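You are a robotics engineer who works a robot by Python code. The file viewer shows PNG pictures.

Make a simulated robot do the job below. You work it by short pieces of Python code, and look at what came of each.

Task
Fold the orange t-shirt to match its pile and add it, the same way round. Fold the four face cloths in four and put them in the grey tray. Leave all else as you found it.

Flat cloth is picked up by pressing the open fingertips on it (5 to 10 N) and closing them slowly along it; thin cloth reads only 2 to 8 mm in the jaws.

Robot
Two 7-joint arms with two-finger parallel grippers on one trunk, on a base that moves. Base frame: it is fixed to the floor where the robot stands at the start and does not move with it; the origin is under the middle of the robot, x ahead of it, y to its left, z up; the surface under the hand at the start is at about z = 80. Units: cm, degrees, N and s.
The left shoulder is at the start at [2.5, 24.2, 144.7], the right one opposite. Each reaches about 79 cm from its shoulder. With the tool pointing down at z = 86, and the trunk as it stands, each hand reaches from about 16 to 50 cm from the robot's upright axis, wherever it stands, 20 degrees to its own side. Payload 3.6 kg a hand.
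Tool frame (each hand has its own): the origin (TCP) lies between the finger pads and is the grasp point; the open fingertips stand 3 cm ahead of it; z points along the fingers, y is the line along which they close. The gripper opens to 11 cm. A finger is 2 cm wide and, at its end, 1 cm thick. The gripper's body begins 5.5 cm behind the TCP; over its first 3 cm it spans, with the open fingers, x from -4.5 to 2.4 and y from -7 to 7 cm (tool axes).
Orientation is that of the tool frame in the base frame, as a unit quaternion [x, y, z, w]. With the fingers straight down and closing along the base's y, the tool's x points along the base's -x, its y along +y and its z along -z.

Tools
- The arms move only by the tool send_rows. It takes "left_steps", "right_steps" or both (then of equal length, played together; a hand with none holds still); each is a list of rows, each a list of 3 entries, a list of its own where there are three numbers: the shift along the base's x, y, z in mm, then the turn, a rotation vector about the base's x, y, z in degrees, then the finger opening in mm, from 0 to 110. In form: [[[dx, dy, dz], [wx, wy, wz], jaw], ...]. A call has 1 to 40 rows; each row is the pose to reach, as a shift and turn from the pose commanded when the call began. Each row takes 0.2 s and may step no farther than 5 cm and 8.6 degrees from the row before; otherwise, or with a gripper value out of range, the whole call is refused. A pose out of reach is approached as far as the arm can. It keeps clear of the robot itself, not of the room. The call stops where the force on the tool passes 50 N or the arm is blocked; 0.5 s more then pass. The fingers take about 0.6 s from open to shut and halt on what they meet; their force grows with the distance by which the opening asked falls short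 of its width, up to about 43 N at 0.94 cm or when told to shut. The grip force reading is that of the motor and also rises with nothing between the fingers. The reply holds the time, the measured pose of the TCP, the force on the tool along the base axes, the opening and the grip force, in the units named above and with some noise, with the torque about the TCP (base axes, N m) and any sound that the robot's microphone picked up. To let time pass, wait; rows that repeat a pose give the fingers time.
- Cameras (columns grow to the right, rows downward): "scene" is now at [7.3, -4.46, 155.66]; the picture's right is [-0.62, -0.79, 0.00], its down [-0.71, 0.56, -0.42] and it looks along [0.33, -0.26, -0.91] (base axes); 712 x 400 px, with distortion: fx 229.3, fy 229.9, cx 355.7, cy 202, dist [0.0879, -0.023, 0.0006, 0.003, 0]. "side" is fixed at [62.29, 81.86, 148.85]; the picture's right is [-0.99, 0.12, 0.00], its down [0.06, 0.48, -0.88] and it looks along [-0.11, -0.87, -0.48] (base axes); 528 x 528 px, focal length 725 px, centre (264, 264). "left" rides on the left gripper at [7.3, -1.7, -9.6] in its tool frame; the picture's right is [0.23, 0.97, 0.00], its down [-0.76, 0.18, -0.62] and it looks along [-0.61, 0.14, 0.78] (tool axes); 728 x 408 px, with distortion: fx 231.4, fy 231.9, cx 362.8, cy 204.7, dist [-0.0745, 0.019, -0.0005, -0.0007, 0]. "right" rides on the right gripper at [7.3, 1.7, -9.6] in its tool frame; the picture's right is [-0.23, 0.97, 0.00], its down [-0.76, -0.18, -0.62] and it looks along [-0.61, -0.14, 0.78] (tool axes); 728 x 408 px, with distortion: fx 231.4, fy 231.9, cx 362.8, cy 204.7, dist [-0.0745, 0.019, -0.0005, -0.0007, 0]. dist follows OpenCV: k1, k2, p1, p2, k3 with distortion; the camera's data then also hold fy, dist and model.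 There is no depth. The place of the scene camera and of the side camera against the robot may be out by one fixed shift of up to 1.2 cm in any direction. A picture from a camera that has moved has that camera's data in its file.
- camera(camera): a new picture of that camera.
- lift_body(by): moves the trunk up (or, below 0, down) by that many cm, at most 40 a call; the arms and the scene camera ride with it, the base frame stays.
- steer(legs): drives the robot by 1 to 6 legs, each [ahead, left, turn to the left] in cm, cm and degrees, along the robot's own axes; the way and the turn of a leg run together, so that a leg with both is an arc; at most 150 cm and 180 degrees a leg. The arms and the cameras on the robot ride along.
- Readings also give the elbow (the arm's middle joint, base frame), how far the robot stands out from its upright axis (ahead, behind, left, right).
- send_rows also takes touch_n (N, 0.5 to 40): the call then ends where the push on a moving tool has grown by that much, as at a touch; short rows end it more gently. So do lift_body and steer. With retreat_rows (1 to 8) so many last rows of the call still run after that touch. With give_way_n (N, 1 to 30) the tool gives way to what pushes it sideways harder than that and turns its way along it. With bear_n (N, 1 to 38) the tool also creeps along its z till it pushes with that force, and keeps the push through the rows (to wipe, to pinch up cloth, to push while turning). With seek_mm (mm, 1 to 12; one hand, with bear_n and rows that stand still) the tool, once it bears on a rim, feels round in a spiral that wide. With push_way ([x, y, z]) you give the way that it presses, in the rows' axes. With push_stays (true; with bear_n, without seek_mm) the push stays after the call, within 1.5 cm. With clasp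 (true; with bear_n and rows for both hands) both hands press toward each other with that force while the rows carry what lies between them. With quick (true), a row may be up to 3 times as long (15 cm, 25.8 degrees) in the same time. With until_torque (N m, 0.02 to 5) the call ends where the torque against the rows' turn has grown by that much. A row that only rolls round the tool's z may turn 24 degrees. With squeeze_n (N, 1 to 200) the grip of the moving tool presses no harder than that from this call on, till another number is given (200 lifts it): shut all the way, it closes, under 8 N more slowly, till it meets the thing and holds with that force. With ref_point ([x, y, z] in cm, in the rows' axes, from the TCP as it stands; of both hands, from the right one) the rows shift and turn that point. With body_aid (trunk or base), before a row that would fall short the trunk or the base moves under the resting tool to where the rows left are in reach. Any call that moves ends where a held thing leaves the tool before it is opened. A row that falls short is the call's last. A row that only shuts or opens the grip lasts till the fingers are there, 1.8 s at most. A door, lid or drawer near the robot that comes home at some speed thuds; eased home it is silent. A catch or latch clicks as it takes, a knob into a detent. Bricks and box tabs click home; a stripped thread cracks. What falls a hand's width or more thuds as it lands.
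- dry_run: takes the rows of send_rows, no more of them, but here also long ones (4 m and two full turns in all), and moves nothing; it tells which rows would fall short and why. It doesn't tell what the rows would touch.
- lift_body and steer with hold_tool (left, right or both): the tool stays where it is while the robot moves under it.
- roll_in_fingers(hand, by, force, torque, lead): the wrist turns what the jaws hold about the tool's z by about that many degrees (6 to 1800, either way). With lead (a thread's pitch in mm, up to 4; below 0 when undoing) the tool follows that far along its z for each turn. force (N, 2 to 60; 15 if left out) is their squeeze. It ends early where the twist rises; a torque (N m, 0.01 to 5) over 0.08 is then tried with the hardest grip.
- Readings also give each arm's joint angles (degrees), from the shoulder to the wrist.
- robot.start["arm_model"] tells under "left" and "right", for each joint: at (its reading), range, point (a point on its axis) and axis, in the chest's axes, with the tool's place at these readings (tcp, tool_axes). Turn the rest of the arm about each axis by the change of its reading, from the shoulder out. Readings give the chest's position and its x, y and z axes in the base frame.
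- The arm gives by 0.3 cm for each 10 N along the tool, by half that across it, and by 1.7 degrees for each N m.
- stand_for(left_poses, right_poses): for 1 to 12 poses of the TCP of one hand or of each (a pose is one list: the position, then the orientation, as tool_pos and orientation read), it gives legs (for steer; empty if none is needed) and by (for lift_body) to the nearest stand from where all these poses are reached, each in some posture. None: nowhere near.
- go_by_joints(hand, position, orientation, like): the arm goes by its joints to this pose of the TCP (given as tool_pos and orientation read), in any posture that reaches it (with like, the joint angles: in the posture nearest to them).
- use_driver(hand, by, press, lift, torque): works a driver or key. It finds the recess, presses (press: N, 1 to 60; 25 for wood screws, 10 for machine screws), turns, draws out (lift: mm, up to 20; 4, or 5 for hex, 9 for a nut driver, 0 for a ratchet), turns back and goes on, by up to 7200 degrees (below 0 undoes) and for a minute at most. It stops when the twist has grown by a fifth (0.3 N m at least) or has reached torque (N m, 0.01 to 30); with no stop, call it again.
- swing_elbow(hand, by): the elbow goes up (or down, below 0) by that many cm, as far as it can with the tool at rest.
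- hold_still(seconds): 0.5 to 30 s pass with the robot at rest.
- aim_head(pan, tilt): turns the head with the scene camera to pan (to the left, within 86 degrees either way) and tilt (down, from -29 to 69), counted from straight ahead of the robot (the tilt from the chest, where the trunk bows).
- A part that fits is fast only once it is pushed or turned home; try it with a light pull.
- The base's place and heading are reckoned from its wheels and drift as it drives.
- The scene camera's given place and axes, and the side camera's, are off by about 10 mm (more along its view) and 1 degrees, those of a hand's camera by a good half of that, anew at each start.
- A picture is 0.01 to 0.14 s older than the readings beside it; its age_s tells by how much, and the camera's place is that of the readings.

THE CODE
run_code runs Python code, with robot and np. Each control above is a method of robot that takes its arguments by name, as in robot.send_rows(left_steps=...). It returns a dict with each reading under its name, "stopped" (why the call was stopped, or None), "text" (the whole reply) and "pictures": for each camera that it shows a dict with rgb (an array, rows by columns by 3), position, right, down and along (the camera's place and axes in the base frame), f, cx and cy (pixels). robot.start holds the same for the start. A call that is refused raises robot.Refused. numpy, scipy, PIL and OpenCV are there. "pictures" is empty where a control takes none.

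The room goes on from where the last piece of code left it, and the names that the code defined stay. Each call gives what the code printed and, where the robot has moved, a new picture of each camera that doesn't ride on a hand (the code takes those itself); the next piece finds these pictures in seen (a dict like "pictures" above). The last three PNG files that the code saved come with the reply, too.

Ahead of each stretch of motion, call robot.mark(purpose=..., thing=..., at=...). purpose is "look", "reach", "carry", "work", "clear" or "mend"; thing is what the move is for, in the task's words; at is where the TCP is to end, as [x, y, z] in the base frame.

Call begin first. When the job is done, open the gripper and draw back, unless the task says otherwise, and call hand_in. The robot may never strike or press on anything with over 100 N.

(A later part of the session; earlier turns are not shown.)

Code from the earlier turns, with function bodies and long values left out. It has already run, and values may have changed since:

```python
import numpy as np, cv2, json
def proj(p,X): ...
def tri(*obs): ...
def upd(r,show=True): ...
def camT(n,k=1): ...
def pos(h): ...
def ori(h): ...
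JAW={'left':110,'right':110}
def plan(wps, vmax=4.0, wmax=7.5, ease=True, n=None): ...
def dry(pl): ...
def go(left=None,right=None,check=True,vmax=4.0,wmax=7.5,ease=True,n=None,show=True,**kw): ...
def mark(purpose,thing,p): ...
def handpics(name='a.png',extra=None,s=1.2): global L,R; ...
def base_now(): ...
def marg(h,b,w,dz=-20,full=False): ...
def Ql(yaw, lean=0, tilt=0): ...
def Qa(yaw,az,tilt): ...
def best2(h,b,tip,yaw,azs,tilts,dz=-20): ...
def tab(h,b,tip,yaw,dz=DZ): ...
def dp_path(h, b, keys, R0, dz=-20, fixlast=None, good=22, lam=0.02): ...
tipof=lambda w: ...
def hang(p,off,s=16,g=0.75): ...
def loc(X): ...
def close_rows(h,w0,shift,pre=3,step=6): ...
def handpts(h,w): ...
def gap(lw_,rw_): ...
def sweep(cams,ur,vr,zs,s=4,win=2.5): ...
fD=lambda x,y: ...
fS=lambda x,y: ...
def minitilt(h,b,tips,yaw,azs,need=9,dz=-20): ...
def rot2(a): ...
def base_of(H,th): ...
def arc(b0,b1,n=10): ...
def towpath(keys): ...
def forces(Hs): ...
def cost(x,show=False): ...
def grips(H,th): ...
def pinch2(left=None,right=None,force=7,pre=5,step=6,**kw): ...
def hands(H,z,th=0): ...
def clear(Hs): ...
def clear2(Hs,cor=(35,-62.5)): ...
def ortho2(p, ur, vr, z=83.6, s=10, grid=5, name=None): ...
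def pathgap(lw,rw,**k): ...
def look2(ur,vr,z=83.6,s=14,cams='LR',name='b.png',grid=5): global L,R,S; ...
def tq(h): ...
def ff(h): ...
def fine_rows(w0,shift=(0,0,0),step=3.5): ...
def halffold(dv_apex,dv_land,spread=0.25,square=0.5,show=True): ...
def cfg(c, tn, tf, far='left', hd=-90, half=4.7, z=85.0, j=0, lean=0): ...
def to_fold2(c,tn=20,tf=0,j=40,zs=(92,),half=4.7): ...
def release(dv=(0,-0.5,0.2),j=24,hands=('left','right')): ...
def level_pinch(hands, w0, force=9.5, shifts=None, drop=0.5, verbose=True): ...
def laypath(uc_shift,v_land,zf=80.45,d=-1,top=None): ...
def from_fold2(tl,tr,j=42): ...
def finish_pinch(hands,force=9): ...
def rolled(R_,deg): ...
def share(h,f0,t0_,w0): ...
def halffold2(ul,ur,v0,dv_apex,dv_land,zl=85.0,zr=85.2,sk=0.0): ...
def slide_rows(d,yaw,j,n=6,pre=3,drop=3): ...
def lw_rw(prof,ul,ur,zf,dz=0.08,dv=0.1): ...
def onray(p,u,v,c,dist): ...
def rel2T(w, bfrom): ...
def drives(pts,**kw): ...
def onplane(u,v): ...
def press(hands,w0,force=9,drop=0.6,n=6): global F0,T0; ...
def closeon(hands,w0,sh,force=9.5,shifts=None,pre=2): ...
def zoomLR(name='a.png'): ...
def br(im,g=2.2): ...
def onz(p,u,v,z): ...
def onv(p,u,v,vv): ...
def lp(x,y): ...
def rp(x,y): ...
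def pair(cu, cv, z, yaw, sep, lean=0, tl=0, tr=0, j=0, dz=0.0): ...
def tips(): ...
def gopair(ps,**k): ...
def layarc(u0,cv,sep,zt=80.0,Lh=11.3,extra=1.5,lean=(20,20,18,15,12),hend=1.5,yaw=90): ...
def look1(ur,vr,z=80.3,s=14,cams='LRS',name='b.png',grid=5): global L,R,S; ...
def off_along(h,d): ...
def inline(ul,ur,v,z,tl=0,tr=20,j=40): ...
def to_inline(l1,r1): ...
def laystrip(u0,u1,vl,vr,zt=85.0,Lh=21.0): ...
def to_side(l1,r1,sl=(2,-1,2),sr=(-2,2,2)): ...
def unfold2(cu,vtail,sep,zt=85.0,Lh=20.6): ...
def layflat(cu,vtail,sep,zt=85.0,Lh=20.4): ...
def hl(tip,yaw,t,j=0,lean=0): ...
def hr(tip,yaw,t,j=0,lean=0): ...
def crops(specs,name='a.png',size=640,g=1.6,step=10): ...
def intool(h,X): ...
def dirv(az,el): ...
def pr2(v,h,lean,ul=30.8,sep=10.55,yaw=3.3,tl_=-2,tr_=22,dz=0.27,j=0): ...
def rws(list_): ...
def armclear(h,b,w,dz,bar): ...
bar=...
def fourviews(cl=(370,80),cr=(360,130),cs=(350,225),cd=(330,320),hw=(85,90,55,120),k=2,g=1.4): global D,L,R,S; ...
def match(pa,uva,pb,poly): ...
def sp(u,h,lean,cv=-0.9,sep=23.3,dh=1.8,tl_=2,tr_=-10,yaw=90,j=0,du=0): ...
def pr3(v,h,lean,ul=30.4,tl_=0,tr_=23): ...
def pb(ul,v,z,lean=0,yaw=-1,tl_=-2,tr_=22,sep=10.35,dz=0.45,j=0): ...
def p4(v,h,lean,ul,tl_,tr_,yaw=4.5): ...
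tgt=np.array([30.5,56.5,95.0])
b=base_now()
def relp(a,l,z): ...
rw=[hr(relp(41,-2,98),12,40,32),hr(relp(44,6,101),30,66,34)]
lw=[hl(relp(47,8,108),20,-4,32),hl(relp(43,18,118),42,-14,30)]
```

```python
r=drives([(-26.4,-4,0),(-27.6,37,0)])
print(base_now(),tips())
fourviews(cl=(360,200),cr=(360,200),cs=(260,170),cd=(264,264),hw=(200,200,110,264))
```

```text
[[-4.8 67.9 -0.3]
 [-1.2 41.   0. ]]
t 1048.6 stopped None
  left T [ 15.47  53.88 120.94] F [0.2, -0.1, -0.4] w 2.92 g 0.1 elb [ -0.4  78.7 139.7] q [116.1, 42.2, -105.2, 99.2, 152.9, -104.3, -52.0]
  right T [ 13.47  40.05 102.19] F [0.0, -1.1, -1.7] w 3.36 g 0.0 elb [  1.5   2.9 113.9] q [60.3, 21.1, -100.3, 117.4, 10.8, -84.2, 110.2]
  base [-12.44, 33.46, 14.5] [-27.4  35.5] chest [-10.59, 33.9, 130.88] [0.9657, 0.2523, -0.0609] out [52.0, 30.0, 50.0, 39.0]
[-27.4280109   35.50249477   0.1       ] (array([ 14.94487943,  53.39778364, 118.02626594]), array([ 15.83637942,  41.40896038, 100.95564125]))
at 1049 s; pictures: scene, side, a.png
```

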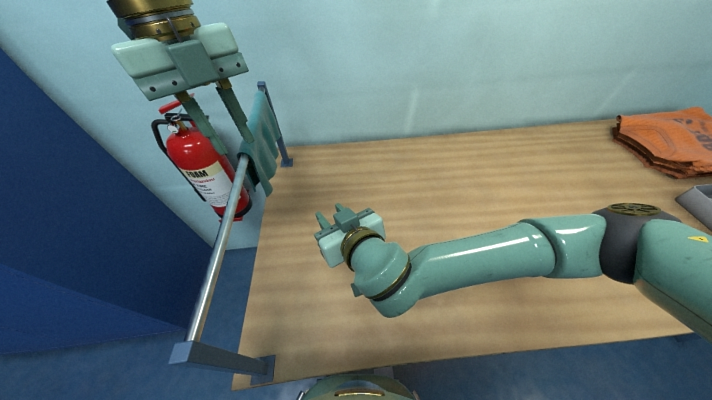

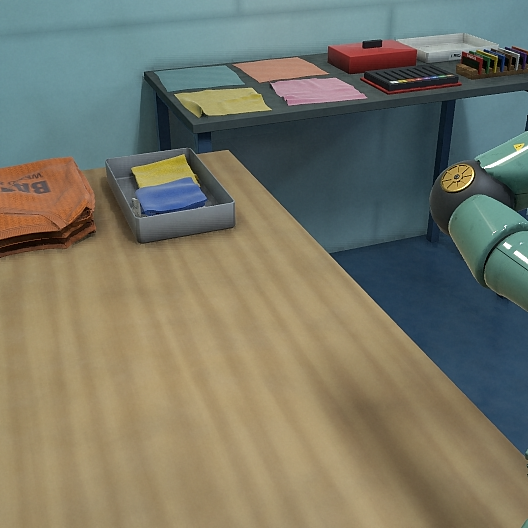

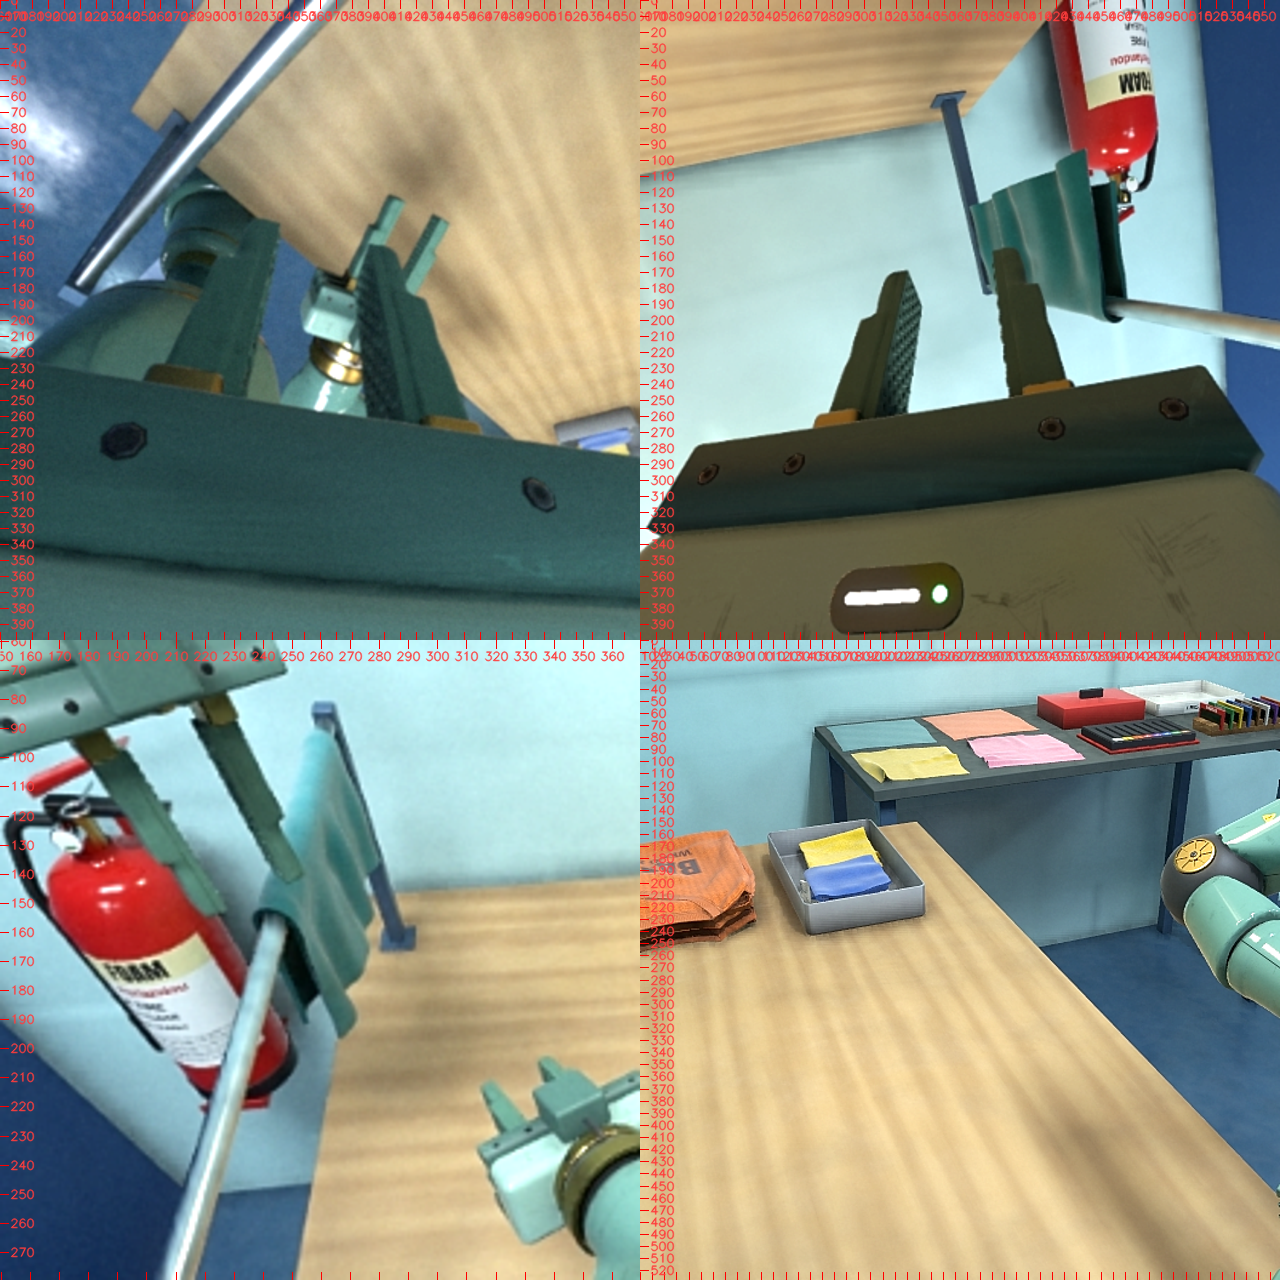

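```python
R=camT('right',3); S=camT('scene',3)
crops([(R,(430,140),70),(S,(258,170),40)],g=1.3,step=10,size=800)
```

```text
at 1049 s; pictures: a.png
```

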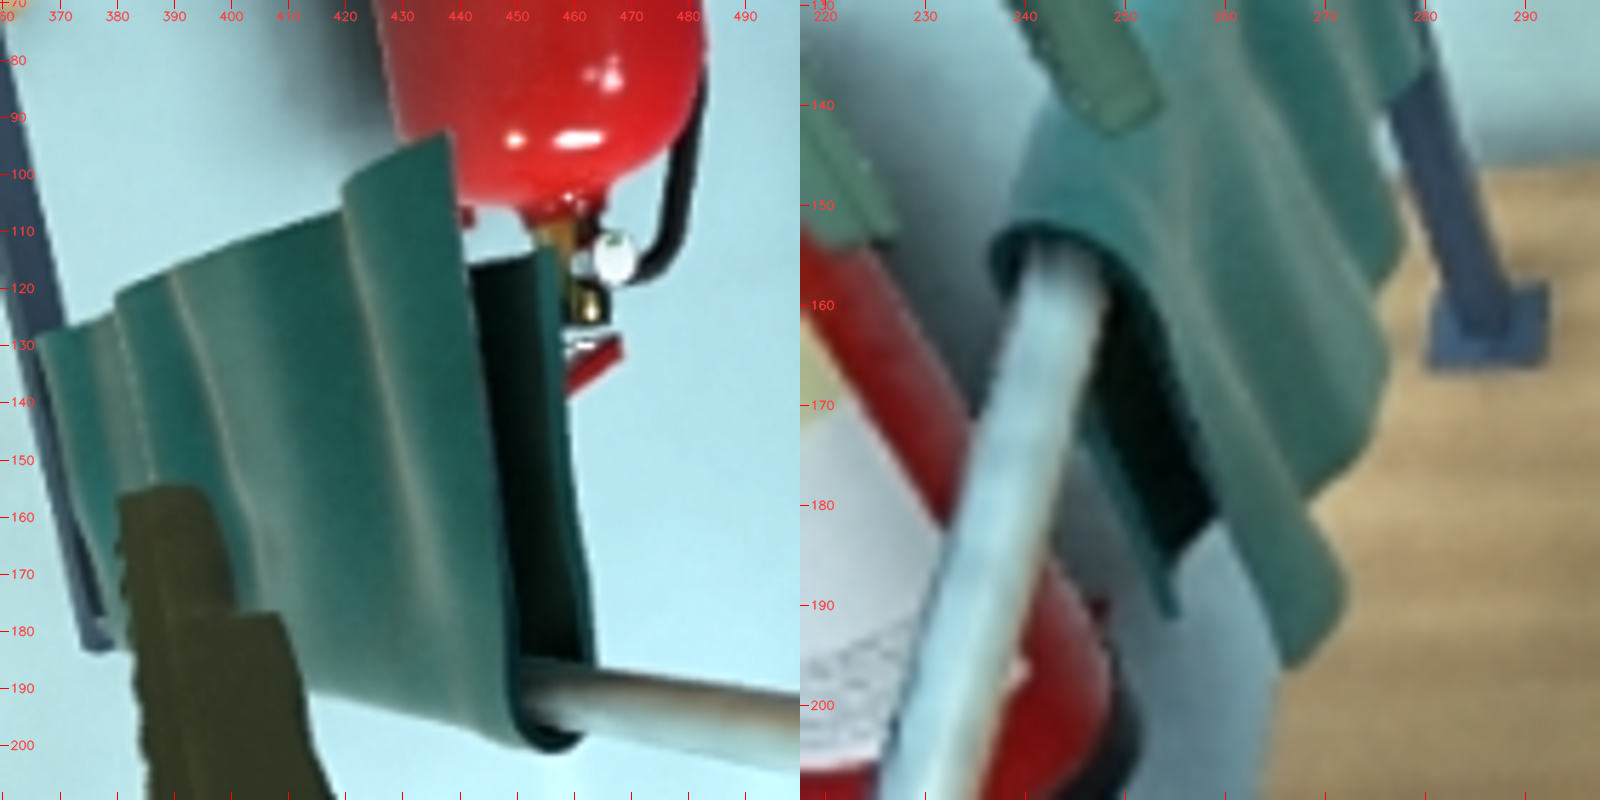

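```python
for n,a,c in (('front corner',(438,92.5),(266,196.3)),('back corner',(456,112.5),(255,191)),('top',(456,201),(243,152)),('pleat',(419.5,102),(272.3,189))):
    X,e=tri((R,*a),(S,*c)); print(n,np.round(X,1),np.round(e,2))
L=camT('left',2)
print(np.round(onz(S,181,352,109.8),1))
print(np.round(R['position'],1))
```

```text
front corner [25.6 58.8 94.6] [0.1 0.1]
back corner [24.9 60.6 97.5] [0.01 0.01]
top [ 25.6  59.2 109.3] [0.02 0.02]
pleat [27.8 57.5 95. ] [0.14 0.14]
[ -9.6  55.6 109.8]
[ 1.6 35.8 99.3]
at 1049 s; pictures: none, as the robot has not moved
```

```python
b=base_now(); C=np.array([25.6,58.8,94.6])
def graspC(C,yaw,t,x=1.1,y=0.0,z=0.4,j=32,h='right'):
    R_=hr([0,0,0],yaw,t)[1]; p=C-R_.apply([x,y,z]); return (p,R_,j)
for yaw,t in ((10,75),(15,78),(20,75),(25,75),(20,68)):
    w=graspC(C,yaw,t,y=0.7); w0=(w[0]-w[1].apply([0,0,1])*7,w[1],32)
    print(yaw,t,np.round(w[0],1),np.round(w[1].apply([0,1,0]),2),marg('right',b,w,dz=-14,full=True),dry(plan({'right':[w0,w]}))[:260])
```

```text
10 75 [25.6 58.1 95.8] [-0.17  0.98 -0.  ] (np.float64(-3.8472239885683166), None) right hand would fall short: row 6, 7, 8, 9 (row 6: the arm would meet the robot's body; short by 1.2 cm and 2.0 degrees; the last pose is in reach with the trunk moved by -15.0 cm; with body_aid the robot looks for a place from which the rows are in reach)
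15 78 [25.6 58.1 95.8] [-0.26  0.97  0.  ] (np.float64(-1.451195330529373), None) right hand would fall short: row 7, 8, 9 (row 7: the arm would meet the robot's body; short by 2.7 cm and 0.0 degrees; the last pose is in reach with the trunk moved by -10.0 cm; with body_aid the robot looks for a place from which the rows are in reach)
20 75 [25.7 58.1 95.8] [-0.34  0.94 -0.  ] (np.float64(-4.832781650931338), array([ 51., -28., -91.,  31., -24., -52., 118.]), array([ -3.9,  28.5, 112.6]), np.float64(59.3)) right hand would fall short: row 8, 9 (row 8: the arm would meet the robot's body; short by 1.7 cm and 0.0 degrees; the last pose is in reach with the trunk moved by -10.0 cm; with body_aid the robot looks for a place from which the rows are in reach)
25 75 [25.8 58.1 95.8] [-0.42  0.91  0.  ] (np.float64(-0.6461896855798557), array([ 52., -24., -91.,  37., -24., -48., 116.]), array([ -2.7,  26.6, 112.1]), np.float64(58.7)) right hand would fall short: row 9 (row 9: the arm would meet the robot's body; short by 1.0 cm and 0.0 degrees; the last pose is in reach with the trunk moved by -5.0 cm; with body_aid the robot looks for a place from which the rows are in reach)
20 68 [25.9 58.2 95.8] [-0.34  0.94  0.  ] (np.float64(-3.6283870268481735), array([ 54., -27., -91.,  36.,  -9., -53., 108.]), array([ -2.7,  28. , 113.4]), np.float64(58.9)) right hand would fall short: row 8, 9 (row 8: joint 2 at its end (1 is at the shoulder); short by 0.6 cm and 0.0 degrees; the last pose is in reach with the trunk moved by -10.0 cm; with body_aid the robot looks for a place from which the rows are in reach)
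at 1049 s; pictures: scene, side
```

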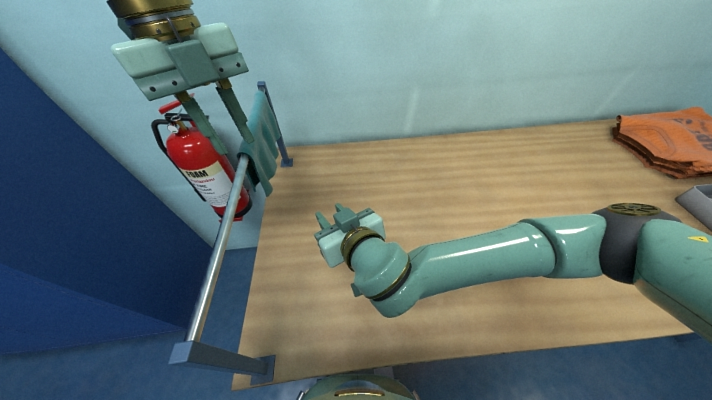

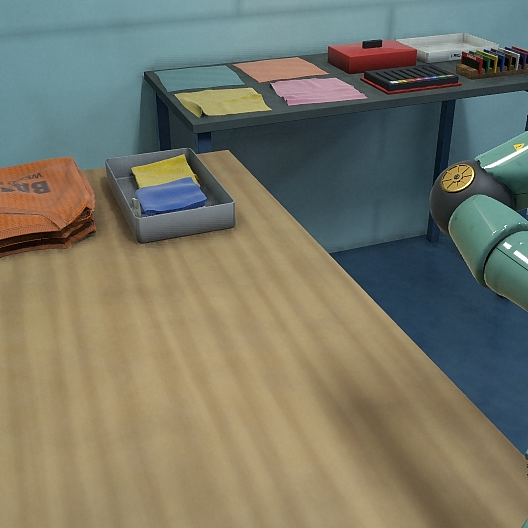

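```python
print([np.round(onz(S,*p,80),1) for p in ((232,391),(420,363),(700,333))])
print('floor',[np.round(onz(S,*p,0),0) for p in ((213,250),(185,330),(0,354))])
for bb in ((-29.5,38.5,12),(-29.5,39,16),(-29.5,41,12),(-29.5,43,8)):
    print(bb,[round(float(marg('right',bb,graspC(C,yaw,t,y=0.7),dz=-14)),1) for yaw,t in ((5,75),(10,75),(15,78),(20,75))], marg('right',bb,graspC(C,12,76,y=0.7),dz=-14,full=True)[1:])
```

```text
[array([-13.1,  60.6,  80. ]), array([-9.2, 21.7, 80. ]), array([ -2.8, -41.8,  80. ])]
floor [array([ 58., 128.,   0.]), array([ 12., 125.,   0.]), array([  4., 211.,   0.])]
(-29.5, 38.5, 12) [8.8, 12.8, 15.8, 19.5] (array([ 52.,  -9., -87.,  53., -11., -76., 123.]), array([  0.4,  28. , 110.3]), np.float64(56.2))
(-29.5, 39, 16) [16.0, 19.6, 22.3, 25.8] (array([ 52.,  -2., -88.,  61.,  -6., -82., 126.]), array([  2.7,  27.4, 110. ]), np.float64(54.6))
(-29.5, 41, 12) [15.2, 18.7, 21.4, 24.8] (array([ 52.,  -3., -88.,  62.,  -9., -79., 123.]), array([  1.4,  27.6, 109.8]), np.float64(54.6))
(-29.5, 43, 8) [14.5, 17.9, 20.6, 23.8] (array([ 51.,  -4., -88.,  62., -11., -76., 121.]), array([1.000e-01, 2.790e+01, 1.096e+02]), np.float64(54.5))
at 1049 s; pictures: none, as the robot has not moved
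```

```python
bb=(-30.8,41.5,15)
print([round(float(marg('right',bb,graspC(C,yaw,t,y=0.7),dz=-14)),1) for yaw,t in ((5,75),(10,75),(15,78))],marg('right',bb,(pos('right'),ori('right'),30),dz=-14))
mark('reach','teal face cloth',[25.6,58.1,95.8])
r=drives([bb],hold_tool='right')
print(base_now(),tips())
R=camT('right',3); S=camT('scene',3)
cr=np.array(proj(R,C)).ravel()[:2]; cs=np.array(proj(S,C)).ravel()[:2]; print(cr,cs)
crops([(R,cr+[-5,40],70),(S,cs+[0,-20],40)],g=1.3,step=10,size=800)
```

```text
[19.8, 23.2, 25.8] 13.1517941409802
[[-2.6  6.4 14.9]]
t 1051.4 stopped None
  left T [  6.08  70.07 120.93] F [0.3, 0.2, -0.2] w 2.92 g 0.0 elb [-15.7  90.  139.7] q [116.2, 42.2, -105.2, 99.2, 153.0, -104.4, -51.9]
  right T [ 13.59  39.76 102.17] F [0.3, -0.9, -1.2] w 3.36 g 0.0 elb [  2.9   3.4 117.2] q [58.8, 47.9, -100.0, 130.0, 4.7, -83.5, 117.4]
  base [-17.55, 38.5, 29.6] [-31.1  41.7] chest [-15.36, 39.21, 130.81] [0.8689, 0.4912, -0.0613] out [52.0, 32.0, 50.0, 52.0]
[-31.12407382  41.65495922  15.2       ] (array([  5.69368445,  69.46252406, 118.01667894]), array([ 15.95327682,  41.13284693, 100.94088548]))
[440.2927502   91.98703339] [345.8211527  179.58273426]
at 1051 s; pictures: scene, side, a.png
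```

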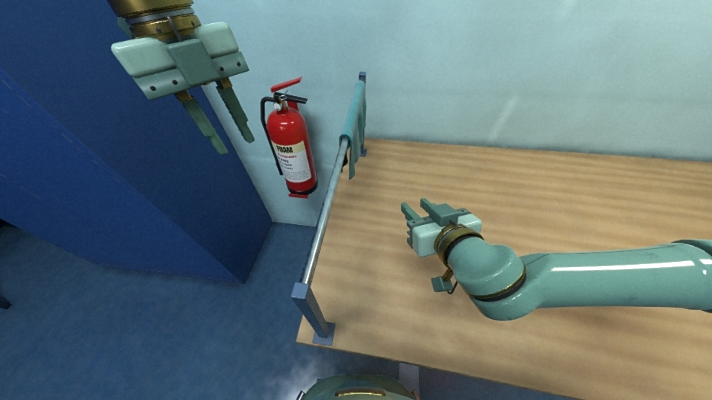

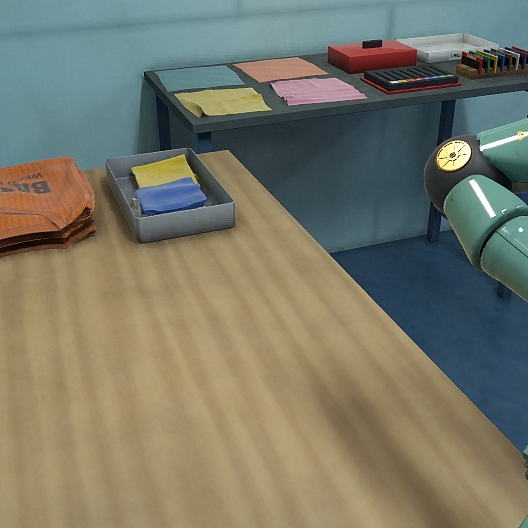

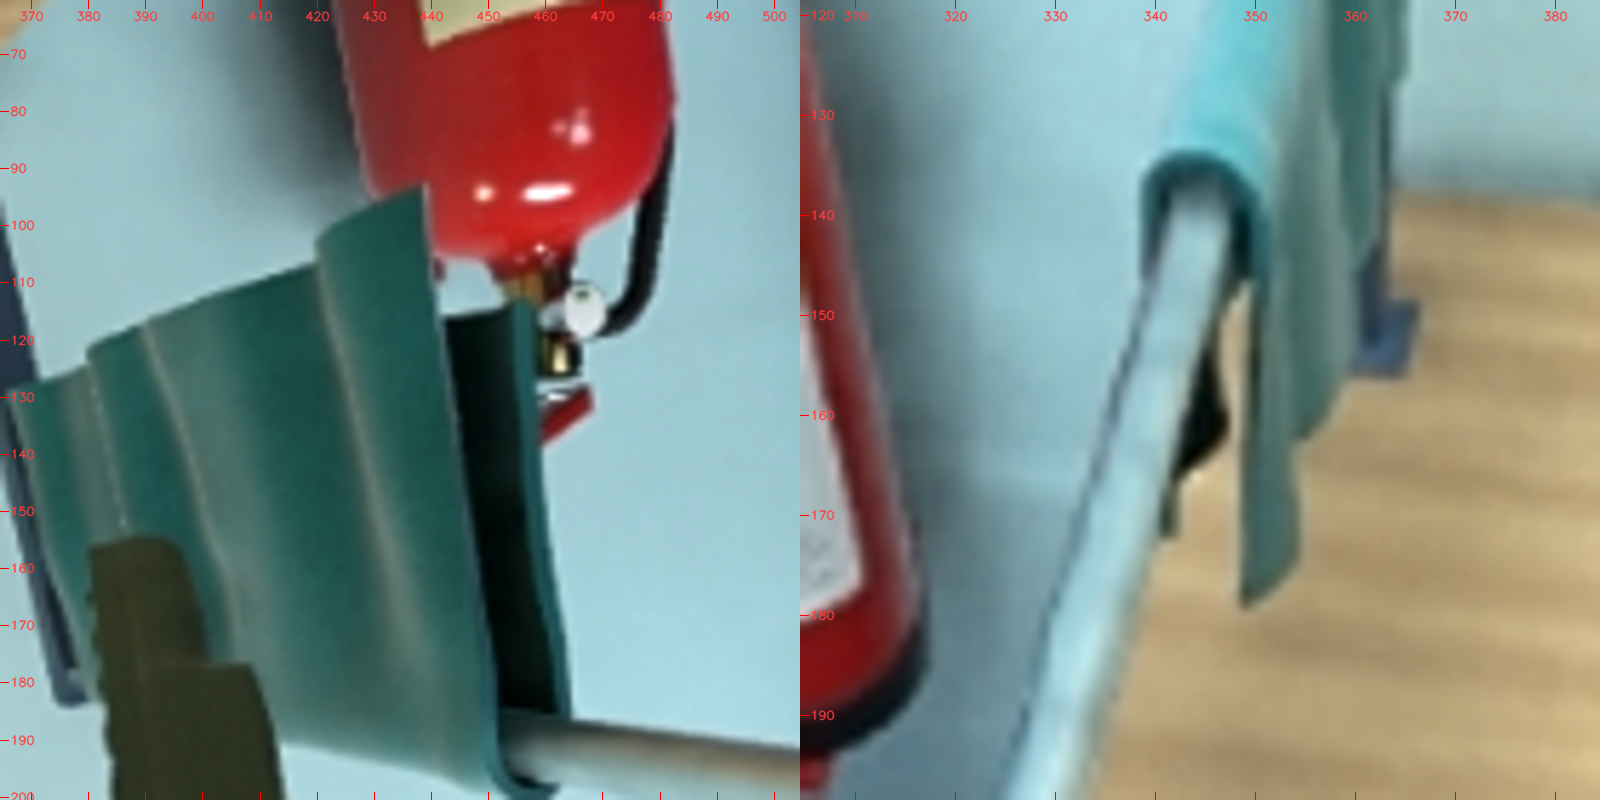

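```python
C,e=tri((R,439,92.5),(S,349,179.3)); print(np.round(C,1),e)
Cb,e=tri((R,457,112.5),(S,341.3,172.3)); print(np.round(Cb,1),e)
Tp,e=tri((R,458,200.5),(S,344.5,134)); print(np.round(Tp,1),e)
print('post',np.round(onz(S,300,290,109.8),1))
w=graspC(C,12,76,y=0.7); w0=(w[0]-w[1].apply([0,0,1])*6.5,w[1],32)
wm=(np.array([16.5,48,97.6]),hr([0,0,0],20,73)[1],32)
barN=np.array([Tp+[0,0,-1.2]+(onz(S,300,290,109.8)-Tp)*[1,1,0]*s for s in np.linspace(0,1,36)])
pl=plan({'right':[wm,w0,w]})
print([round(min(np.linalg.norm(barN-a,axis=1).min()-r_-1 for a,r_ in handpts('right',p)),1) for p in pl['right']],dry(pl))
```

```text
[25.4 58.  94.8] [0.28727447022734115, 0.2872744702273525]
[24.8 60.  97.7] [0.28224539550039834, 0.28224539550039957]
[ 25.7  59.  109.4] [0.27657524223467744, 0.27657524223464597]
post [ -9.3  55.  109.8]
[np.float64(11.3), np.float64(9.5), np.float64(7.4), np.float64(4.8), np.float64(2.2), np.float64(-0.5), np.float64(-1.2), np.float64(-0.8), np.float64(-0.4)] every row is in reach
at 1051 s; pictures: scene, side
```

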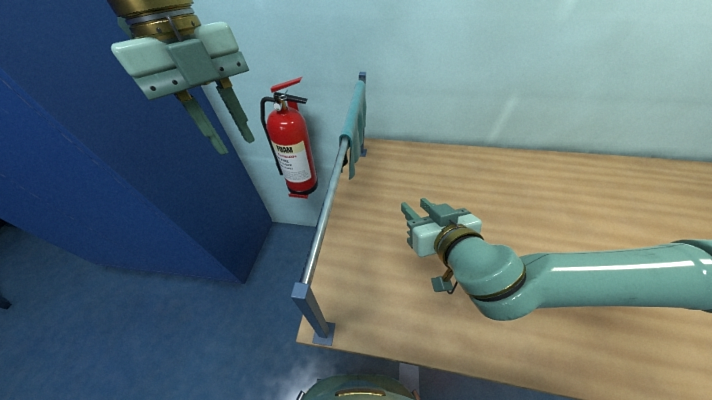

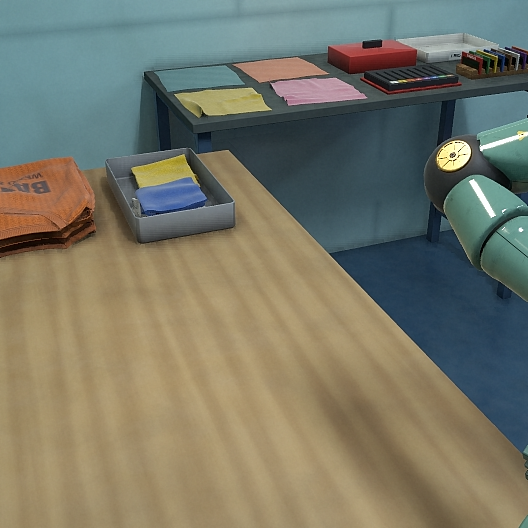

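```python
post=np.array([[-9.3,55,z] for z in np.linspace(80,110,31)])
obs=np.vstack([barN,post])
for yaw,t in ((20,82),(24,82),(22,86)):
    w=graspC(C,yaw,t,y=0.8); w0=(w[0]-w[1].apply([0,0,1])*5.5,w[1],34)
    wm=(np.array([17.5,48,97.6]),hr([0,0,0],yaw+3,t-5)[1],34)
    pl=plan({'right':[wm,w0,w]})
    print(yaw,t,[round(float(min(np.linalg.norm(obs-a,axis=1).min()-r_-1 for a,r_ in handpts('right',p))),1) for p in pl['right']],round(min(a[2]-r_ for a,r_ in handpts('right',w)),1),dry(pl))
```

```text
20 82 [11.3, 9.6, 7.7, 5.7, 4.0, 2.6, 2.8, 3.5] 85.7 every row is in reach
24 82 [11.4, 9.8, 8.1, 6.4, 4.6, 4.3, 4.5, 4.6] 85.7 every row is in reach
22 86 [11.4, 9.8, 8.1, 6.7, 5.4, 3.8, 3.8, 4.4] 84.8 every row is in reach
at 1051 s; pictures: scene, side
```

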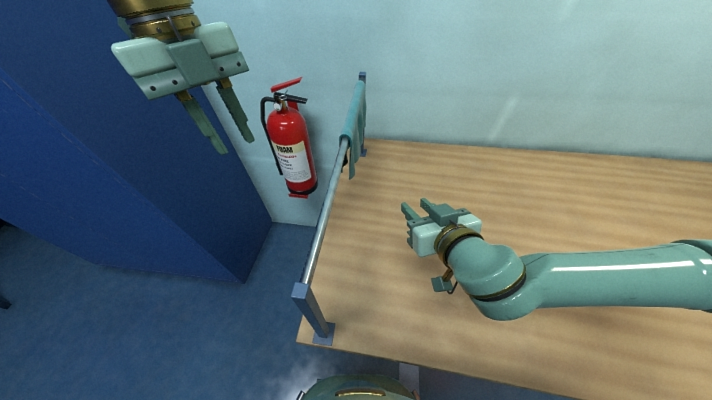

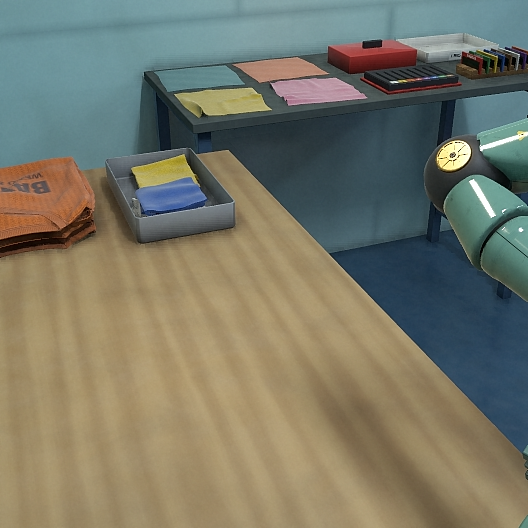

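```python
yaw,t=22,83
w=graspC(C,yaw,t,y=0.8,j=36); w0=(w[0]-w[1].apply([0,0,1])*5.0,w[1],36)
wm=(np.array([17.5,48,97.6]),hr([0,0,0],yaw+3,t-5)[1],35)
r=go(right=[wm,w0],vmax=3)
R=camT('right',3); S=camT('scene',3)
cr=np.array(proj(R,C)).ravel()[:2]; cs=np.array(proj(S,C)).ravel()[:2]; print(cr,cs)
crops([(R,cr+[-10,50],110),(S,cs+[0,-5],40)],g=1.3,step=10,size=800)
```

```text
t 1053.5 stopped None
  left T [  6.07  70.12 120.94] F [0.2, -0.2, -0.2] w 2.92 g 0.0 elb [-15.5  90.  139.7] q [116.3, 42.2, -105.2, 99.2, 153.0, -104.4, -51.9]
  right T [20.81 55.34 96.59] F [0.4, -1.0, -1.2] w 3.66 g 0.0 elb [  2.6  21.5 109.8] q [52.0, 11.9, -96.3, 81.0, -14.8, -83.5, 131.1]
  base [-17.54, 38.49, 29.6] [-31.1  41.6] chest [-15.38, 39.29, 130.79] [0.869, 0.4909, -0.0613] out [57.0, 32.0, 50.0, 34.0]
   {"right joints allow a turn about the tool's z of": [80.0, -350.0]}
[364.26338917 142.29414694] [348.39083206 179.95421116]
at 1054 s; pictures: scene, side, a.png
```

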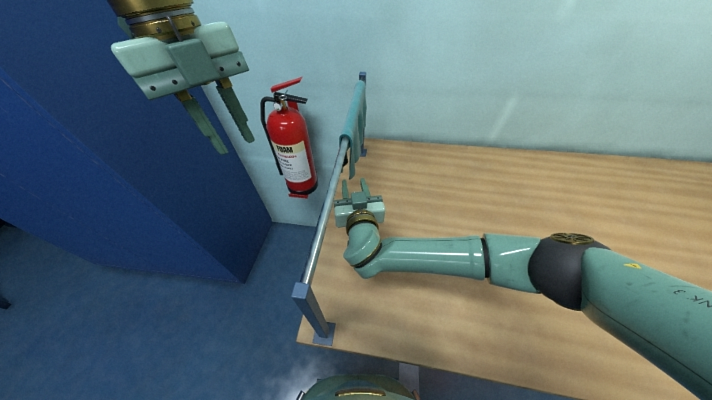

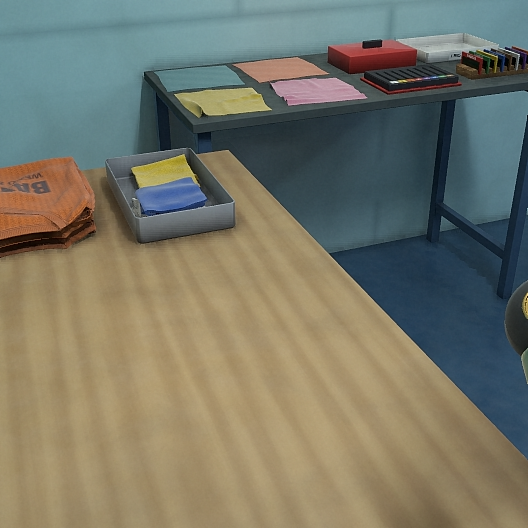

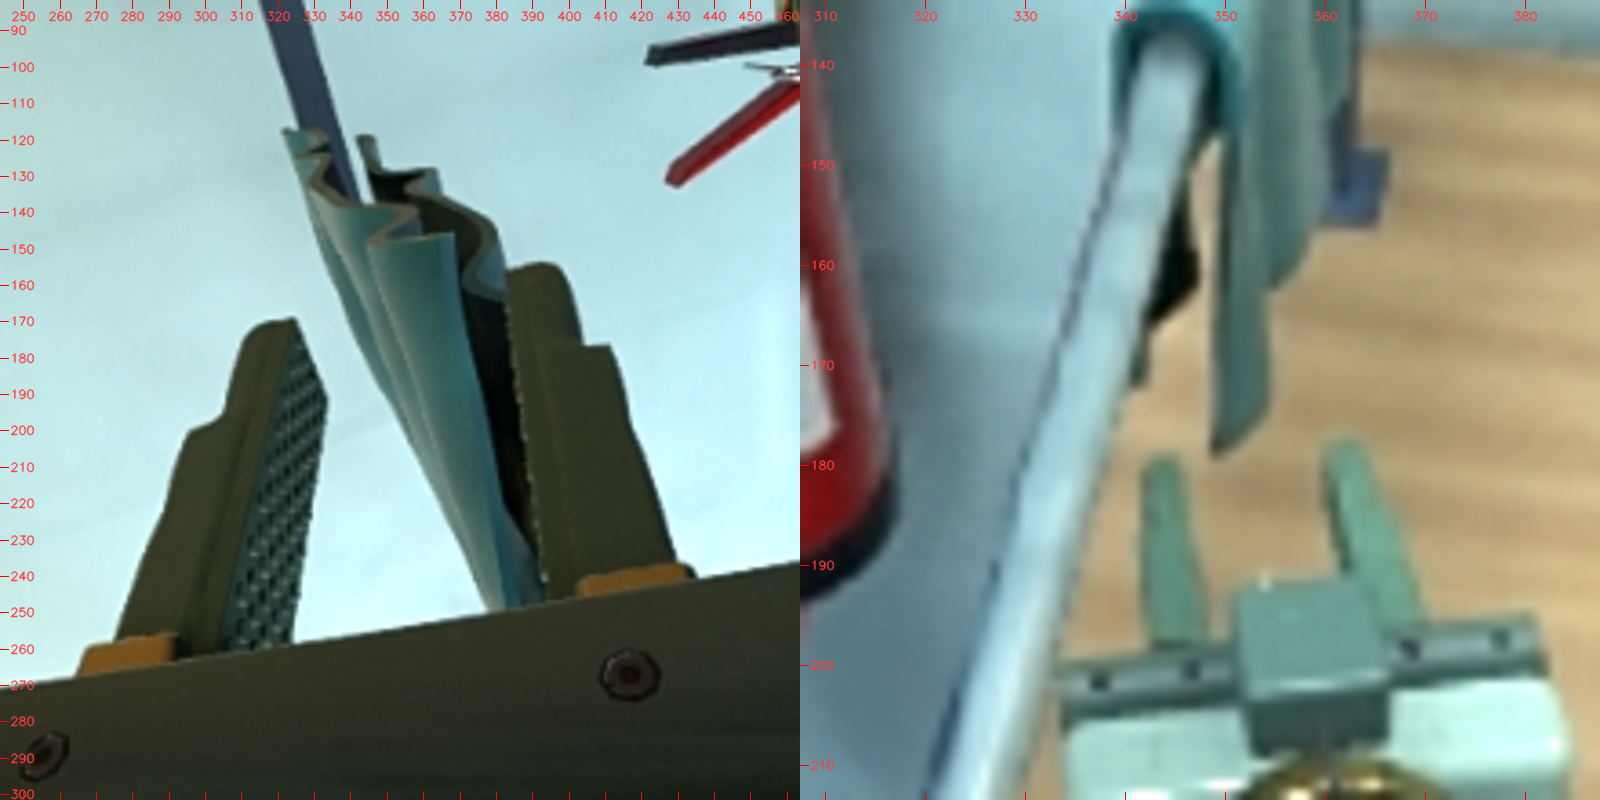

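```python
C2,e=tri((R,368.3,146),(S,349,179.3)); P2,e2=tri((R,345,149),(S,354.3,174.5))
def it(X,h='right'): return np.round(ori(h).inv().apply(X-pos(h)),2)
print(np.round(C2,1),e,it(C2),np.round(P2,1),e2,it(P2))
# check: fingertips as triangulated
for a,c in (((393,154),(343.7,179.5)),((318,170),(362,178))):
    X,e=tri((R,*a),(S,*c)); print(it(X),e)
```

```text
[25.3 58.  95.2] [0.19669220165562343, 0.19669220165561516] [0.78 0.84 5.35] [27.3 56.9 95.4] [0.06574314235598928, 0.0657431423559963] [ 0.35 -0.97  6.72]
[0.11 2.4  4.63] [0.23784026831710578, 0.23784026831710817]
[ 0.16 -2.91  4.63] [0.011402447423605504, 0.011402447423597646]
at 1054 s; pictures: none, as the robot has not moved
```

```python
w=(pos('right')+ori('right').apply([-0.3,0.0,4.6]),ori('right'),36)
mark('reach','teal face cloth',w[0])
r=go(right=[w],vmax=2,show=False)
r=upd(robot.send_rows(right_steps=rws([(0,0,0,j) for j in (28,20,12,0,0)])),True); JAW['right']=0
R=camT('right',3); S=camT('scene',3)
crops([(R,(360,180),110),(S,(349,170),40)],g=1.3,step=10,size=800)
```

```text
t 1061.4 stopped None
  left T [  6.07  70.11 120.94] F [0.2, 0.0, -0.3] w 2.92 g 0.1 elb [-15.6  90.  139.7] q [116.3, 42.2, -105.2, 99.2, 153.1, -104.4, -51.9]
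  right T [25.13 57.07 96.29] F [0.5, -1.1, -1.2] w 0.37 g 9.7 elb [  3.4  24.3 111.3] q [55.9, 7.3, -97.6, 69.0, -15.1, -75.1, 132.8]
  base [-17.54, 38.49, 29.6] [-31.1  41.6] chest [-15.37, 39.28, 130.75] [0.869, 0.491, -0.0614] out [61.0, 32.0, 50.0, 32.0]
   {'left_mean force': [0.23, 0.02, -0.29], 'right_mean force': [0.57, -1.09, -1.2], "right joints allow a turn about the tool's z of": [80.0, -340.0]}
at 1061 s; pictures: scene, side, a.png
```

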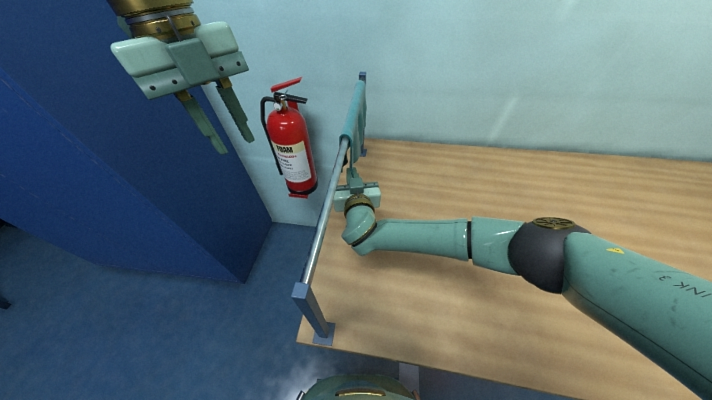

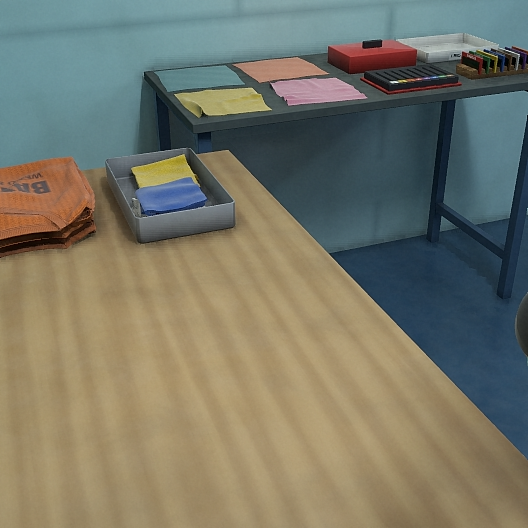

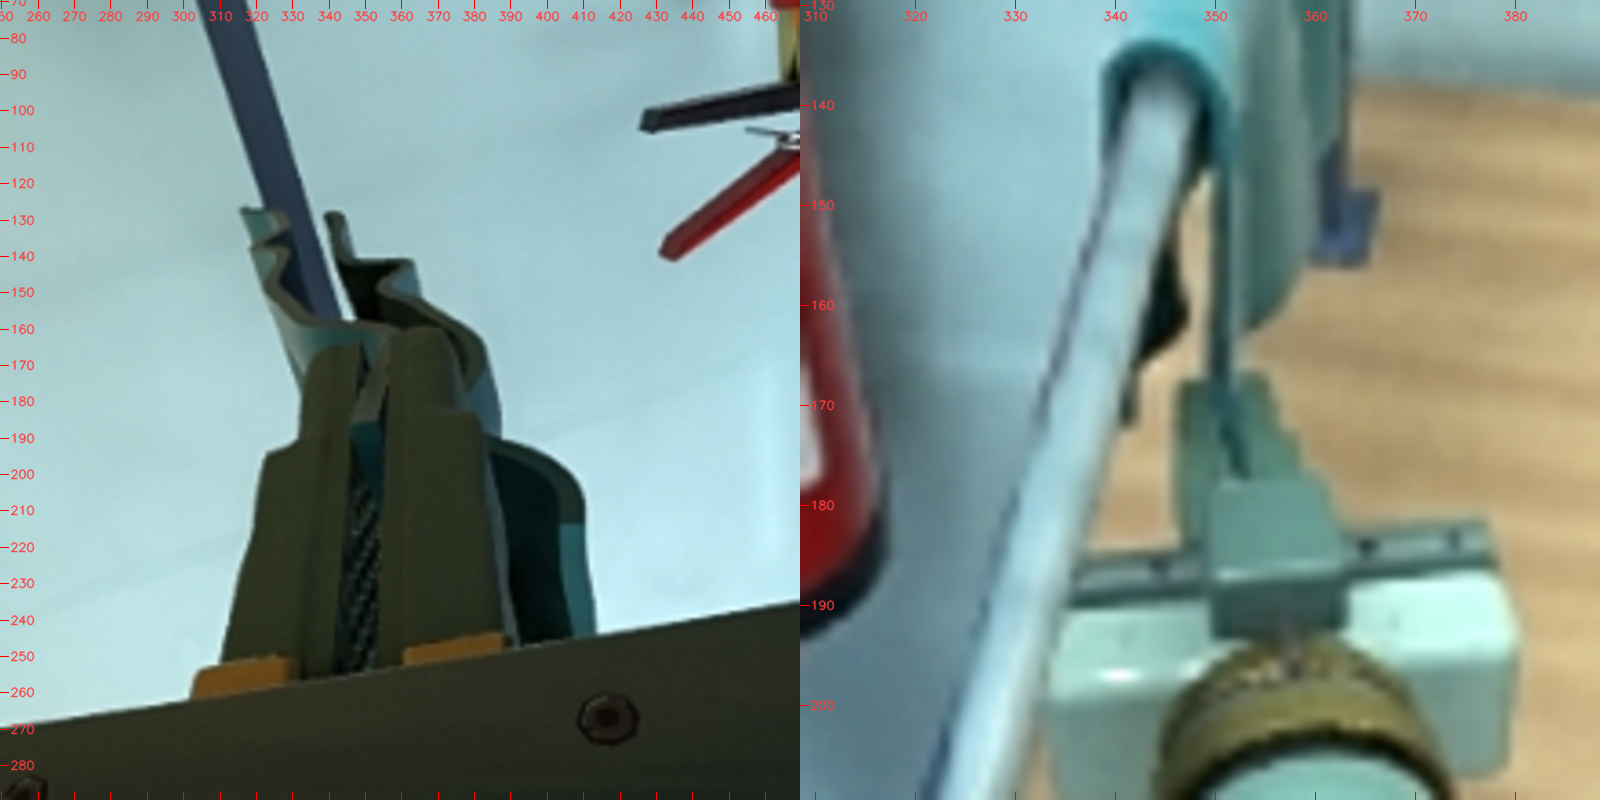

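```python
b=base_now()
def relb(a,l,z):
    d=dirv(b[2],0); n=dirv(b[2]+90,0); return np.array([b[0],b[1],0])+a*np.array(d)+l*np.array(n)+[0,0,z]
print(dirv(0,0),dirv(90,0))
wend=hr(relb(44,-8,117),b[2]+82,5)
rw=[hr([27,52,97.5],28,78),hr([23.5,45.5,104],45,58),hr([17.5,44,112],75,28),wend]
print(np.round(tipof(wend),1))
pl=plan({'right':rw},vmax=2.5)
print([round(float(min(np.linalg.norm(obs-a,axis=1).min()-r_-1 for a,r_ in handpts('right',p))),1) for p in pl['right']],dry(pl))
print(marg('right',b,wend,dz=-14,full=True),min(gap((pos('left'),ori('left'),30),p) for p in pl['right']))
```

```text
[1. 0. 0.] [6.123234e-17 1.000000e+00 0.000000e+00]
[ 13.4  45.5 117. ]
[4.4, 4.5, 5.2, 5.9, 6.8, 8.2, 9.8, 11.0, 11.9, 12.1, 12.3, 12.6, 13.0, 13.4, 13.7, 13.8, 13.8, 13.8, 13.8] every row is in reach
(np.float64(27.721666006214605), array([ 102.,   28.,  -84.,  101.,  136., -113.,   29.]), array([ 10.3,  15.1, 134.7]), np.float64(42.6)) 16.33467774911206
at 1061 s; pictures: scene, side
```

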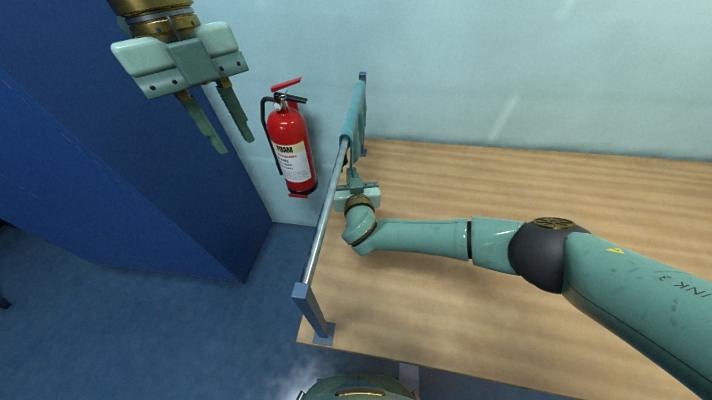

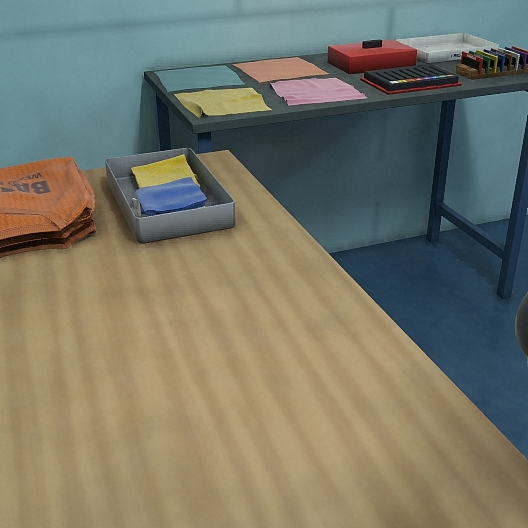

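```python
mark('carry','teal face cloth',wend[0])
r=go(right=rw,vmax=2.5)
handpics()
```

```text
t 1065.7 stopped None
  left T [  6.08  70.1  120.93] F [0.1, -0.1, -0.3] w 2.92 g 0.1 elb [-15.6  90.  139.7] q [116.1, 42.2, -105.2, 99.2, 152.9, -104.3, -52.0]
  right T [ 13.43  45.17 120.01] F [-0.2, -0.4, -0.9] w 0.35 g 9.9 elb [  6.3  16.6 146.6] q [128.2, 22.0, -119.8, 100.3, 144.8, -79.2, 4.2]
  base [-17.54, 38.49, 29.6] [-31.1  41.6] chest [-15.38, 39.25, 130.88] [0.869, 0.491, -0.061] out [52.0, 32.0, 50.0, 40.0]
   {"right joints allow a turn about the tool's z of": [190.0, -230.0]}
at 1068 s; pictures: scene, side, a.png
```

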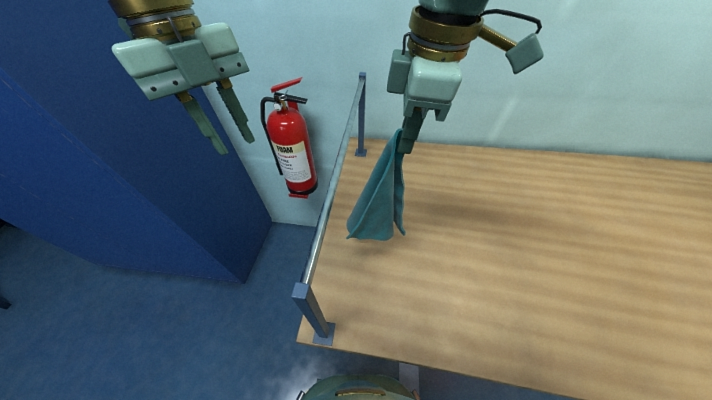

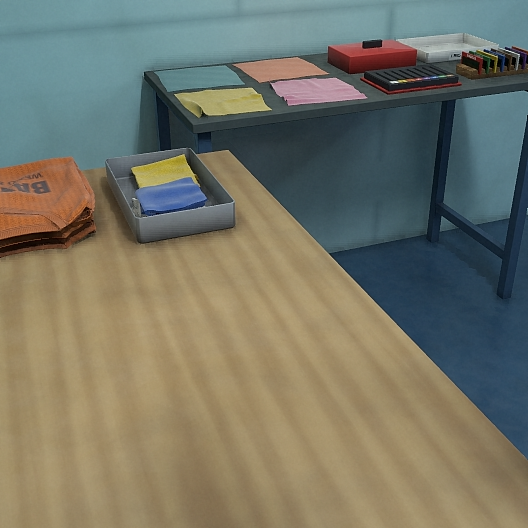

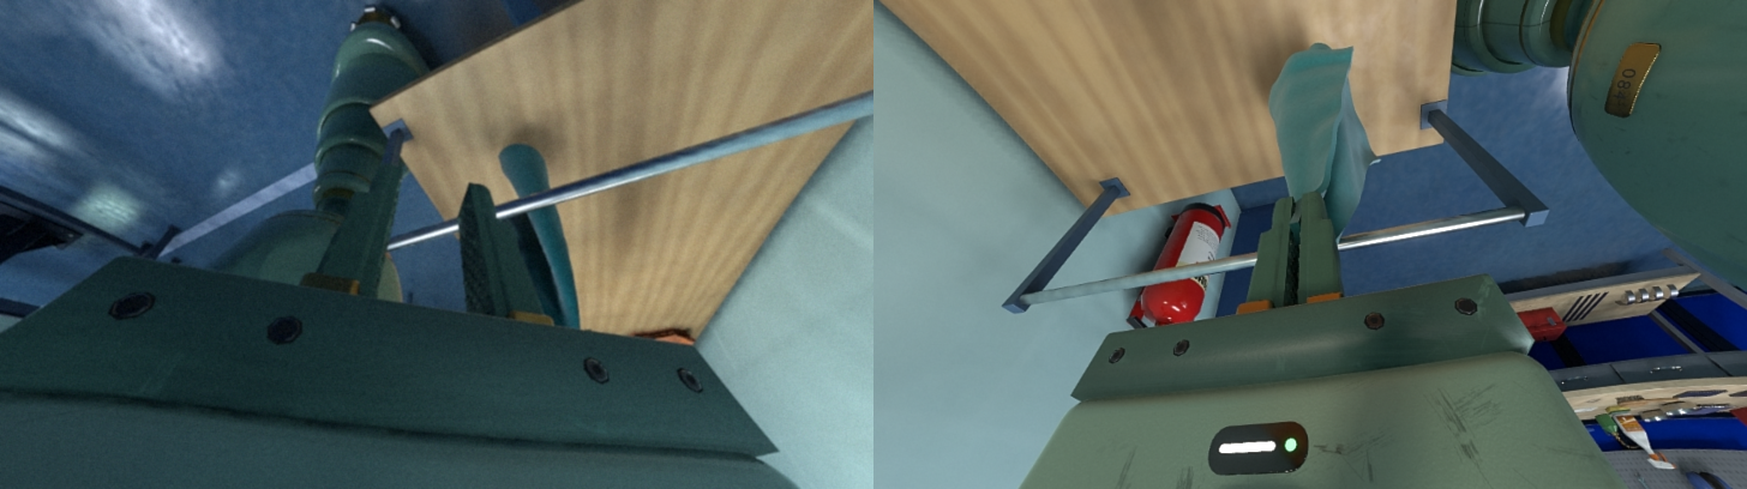

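```python
mark('carry','teal face cloth',[17.2,-14,120])
r=drives([(-29.6,19,7),(-26.8,-6,0)])
print(base_now(),tips())
fourviews(cl=(380,200),cr=(360,110),cs=(390,190),cd=(300,330),hw=(130,100,70,150))
```

```text
[[ -2.9 -22.5  -8.2]
 [  1.3 -25.1  -7. ]]
t 1072.3 stopped None
  left T [ 16.49  12.42 120.92] F [0.0, 0.3, 0.0] w 2.92 g 0.0 elb [  0.8  37.2 139.7] q [116.1, 42.2, -105.2, 99.2, 152.9, -104.3, -52.0]
  right T [ 17.07 -13.61 120.03] F [-0.4, 0.0, -1.0] w 0.35 g 9.0 elb [  2.6 -39.5 146.6] q [128.1, 22.0, -119.8, 100.2, 144.8, -79.2, 4.1]
  base [-1.3, -6.7, 14.2] [-26.6  -6.2] chest [0.53, -5.76, 130.89] [0.9675, 0.2456, -0.0606] out [52.0, 31.0, 50.0, 40.0]
[-26.62538035  -6.16621033  -0.2       ] (array([ 15.96286768,  11.93283821, 118.00635619]), array([ 17.08949532, -13.33819964, 117.04204497]))
at 1079 s; pictures: scene, side, a.png
```

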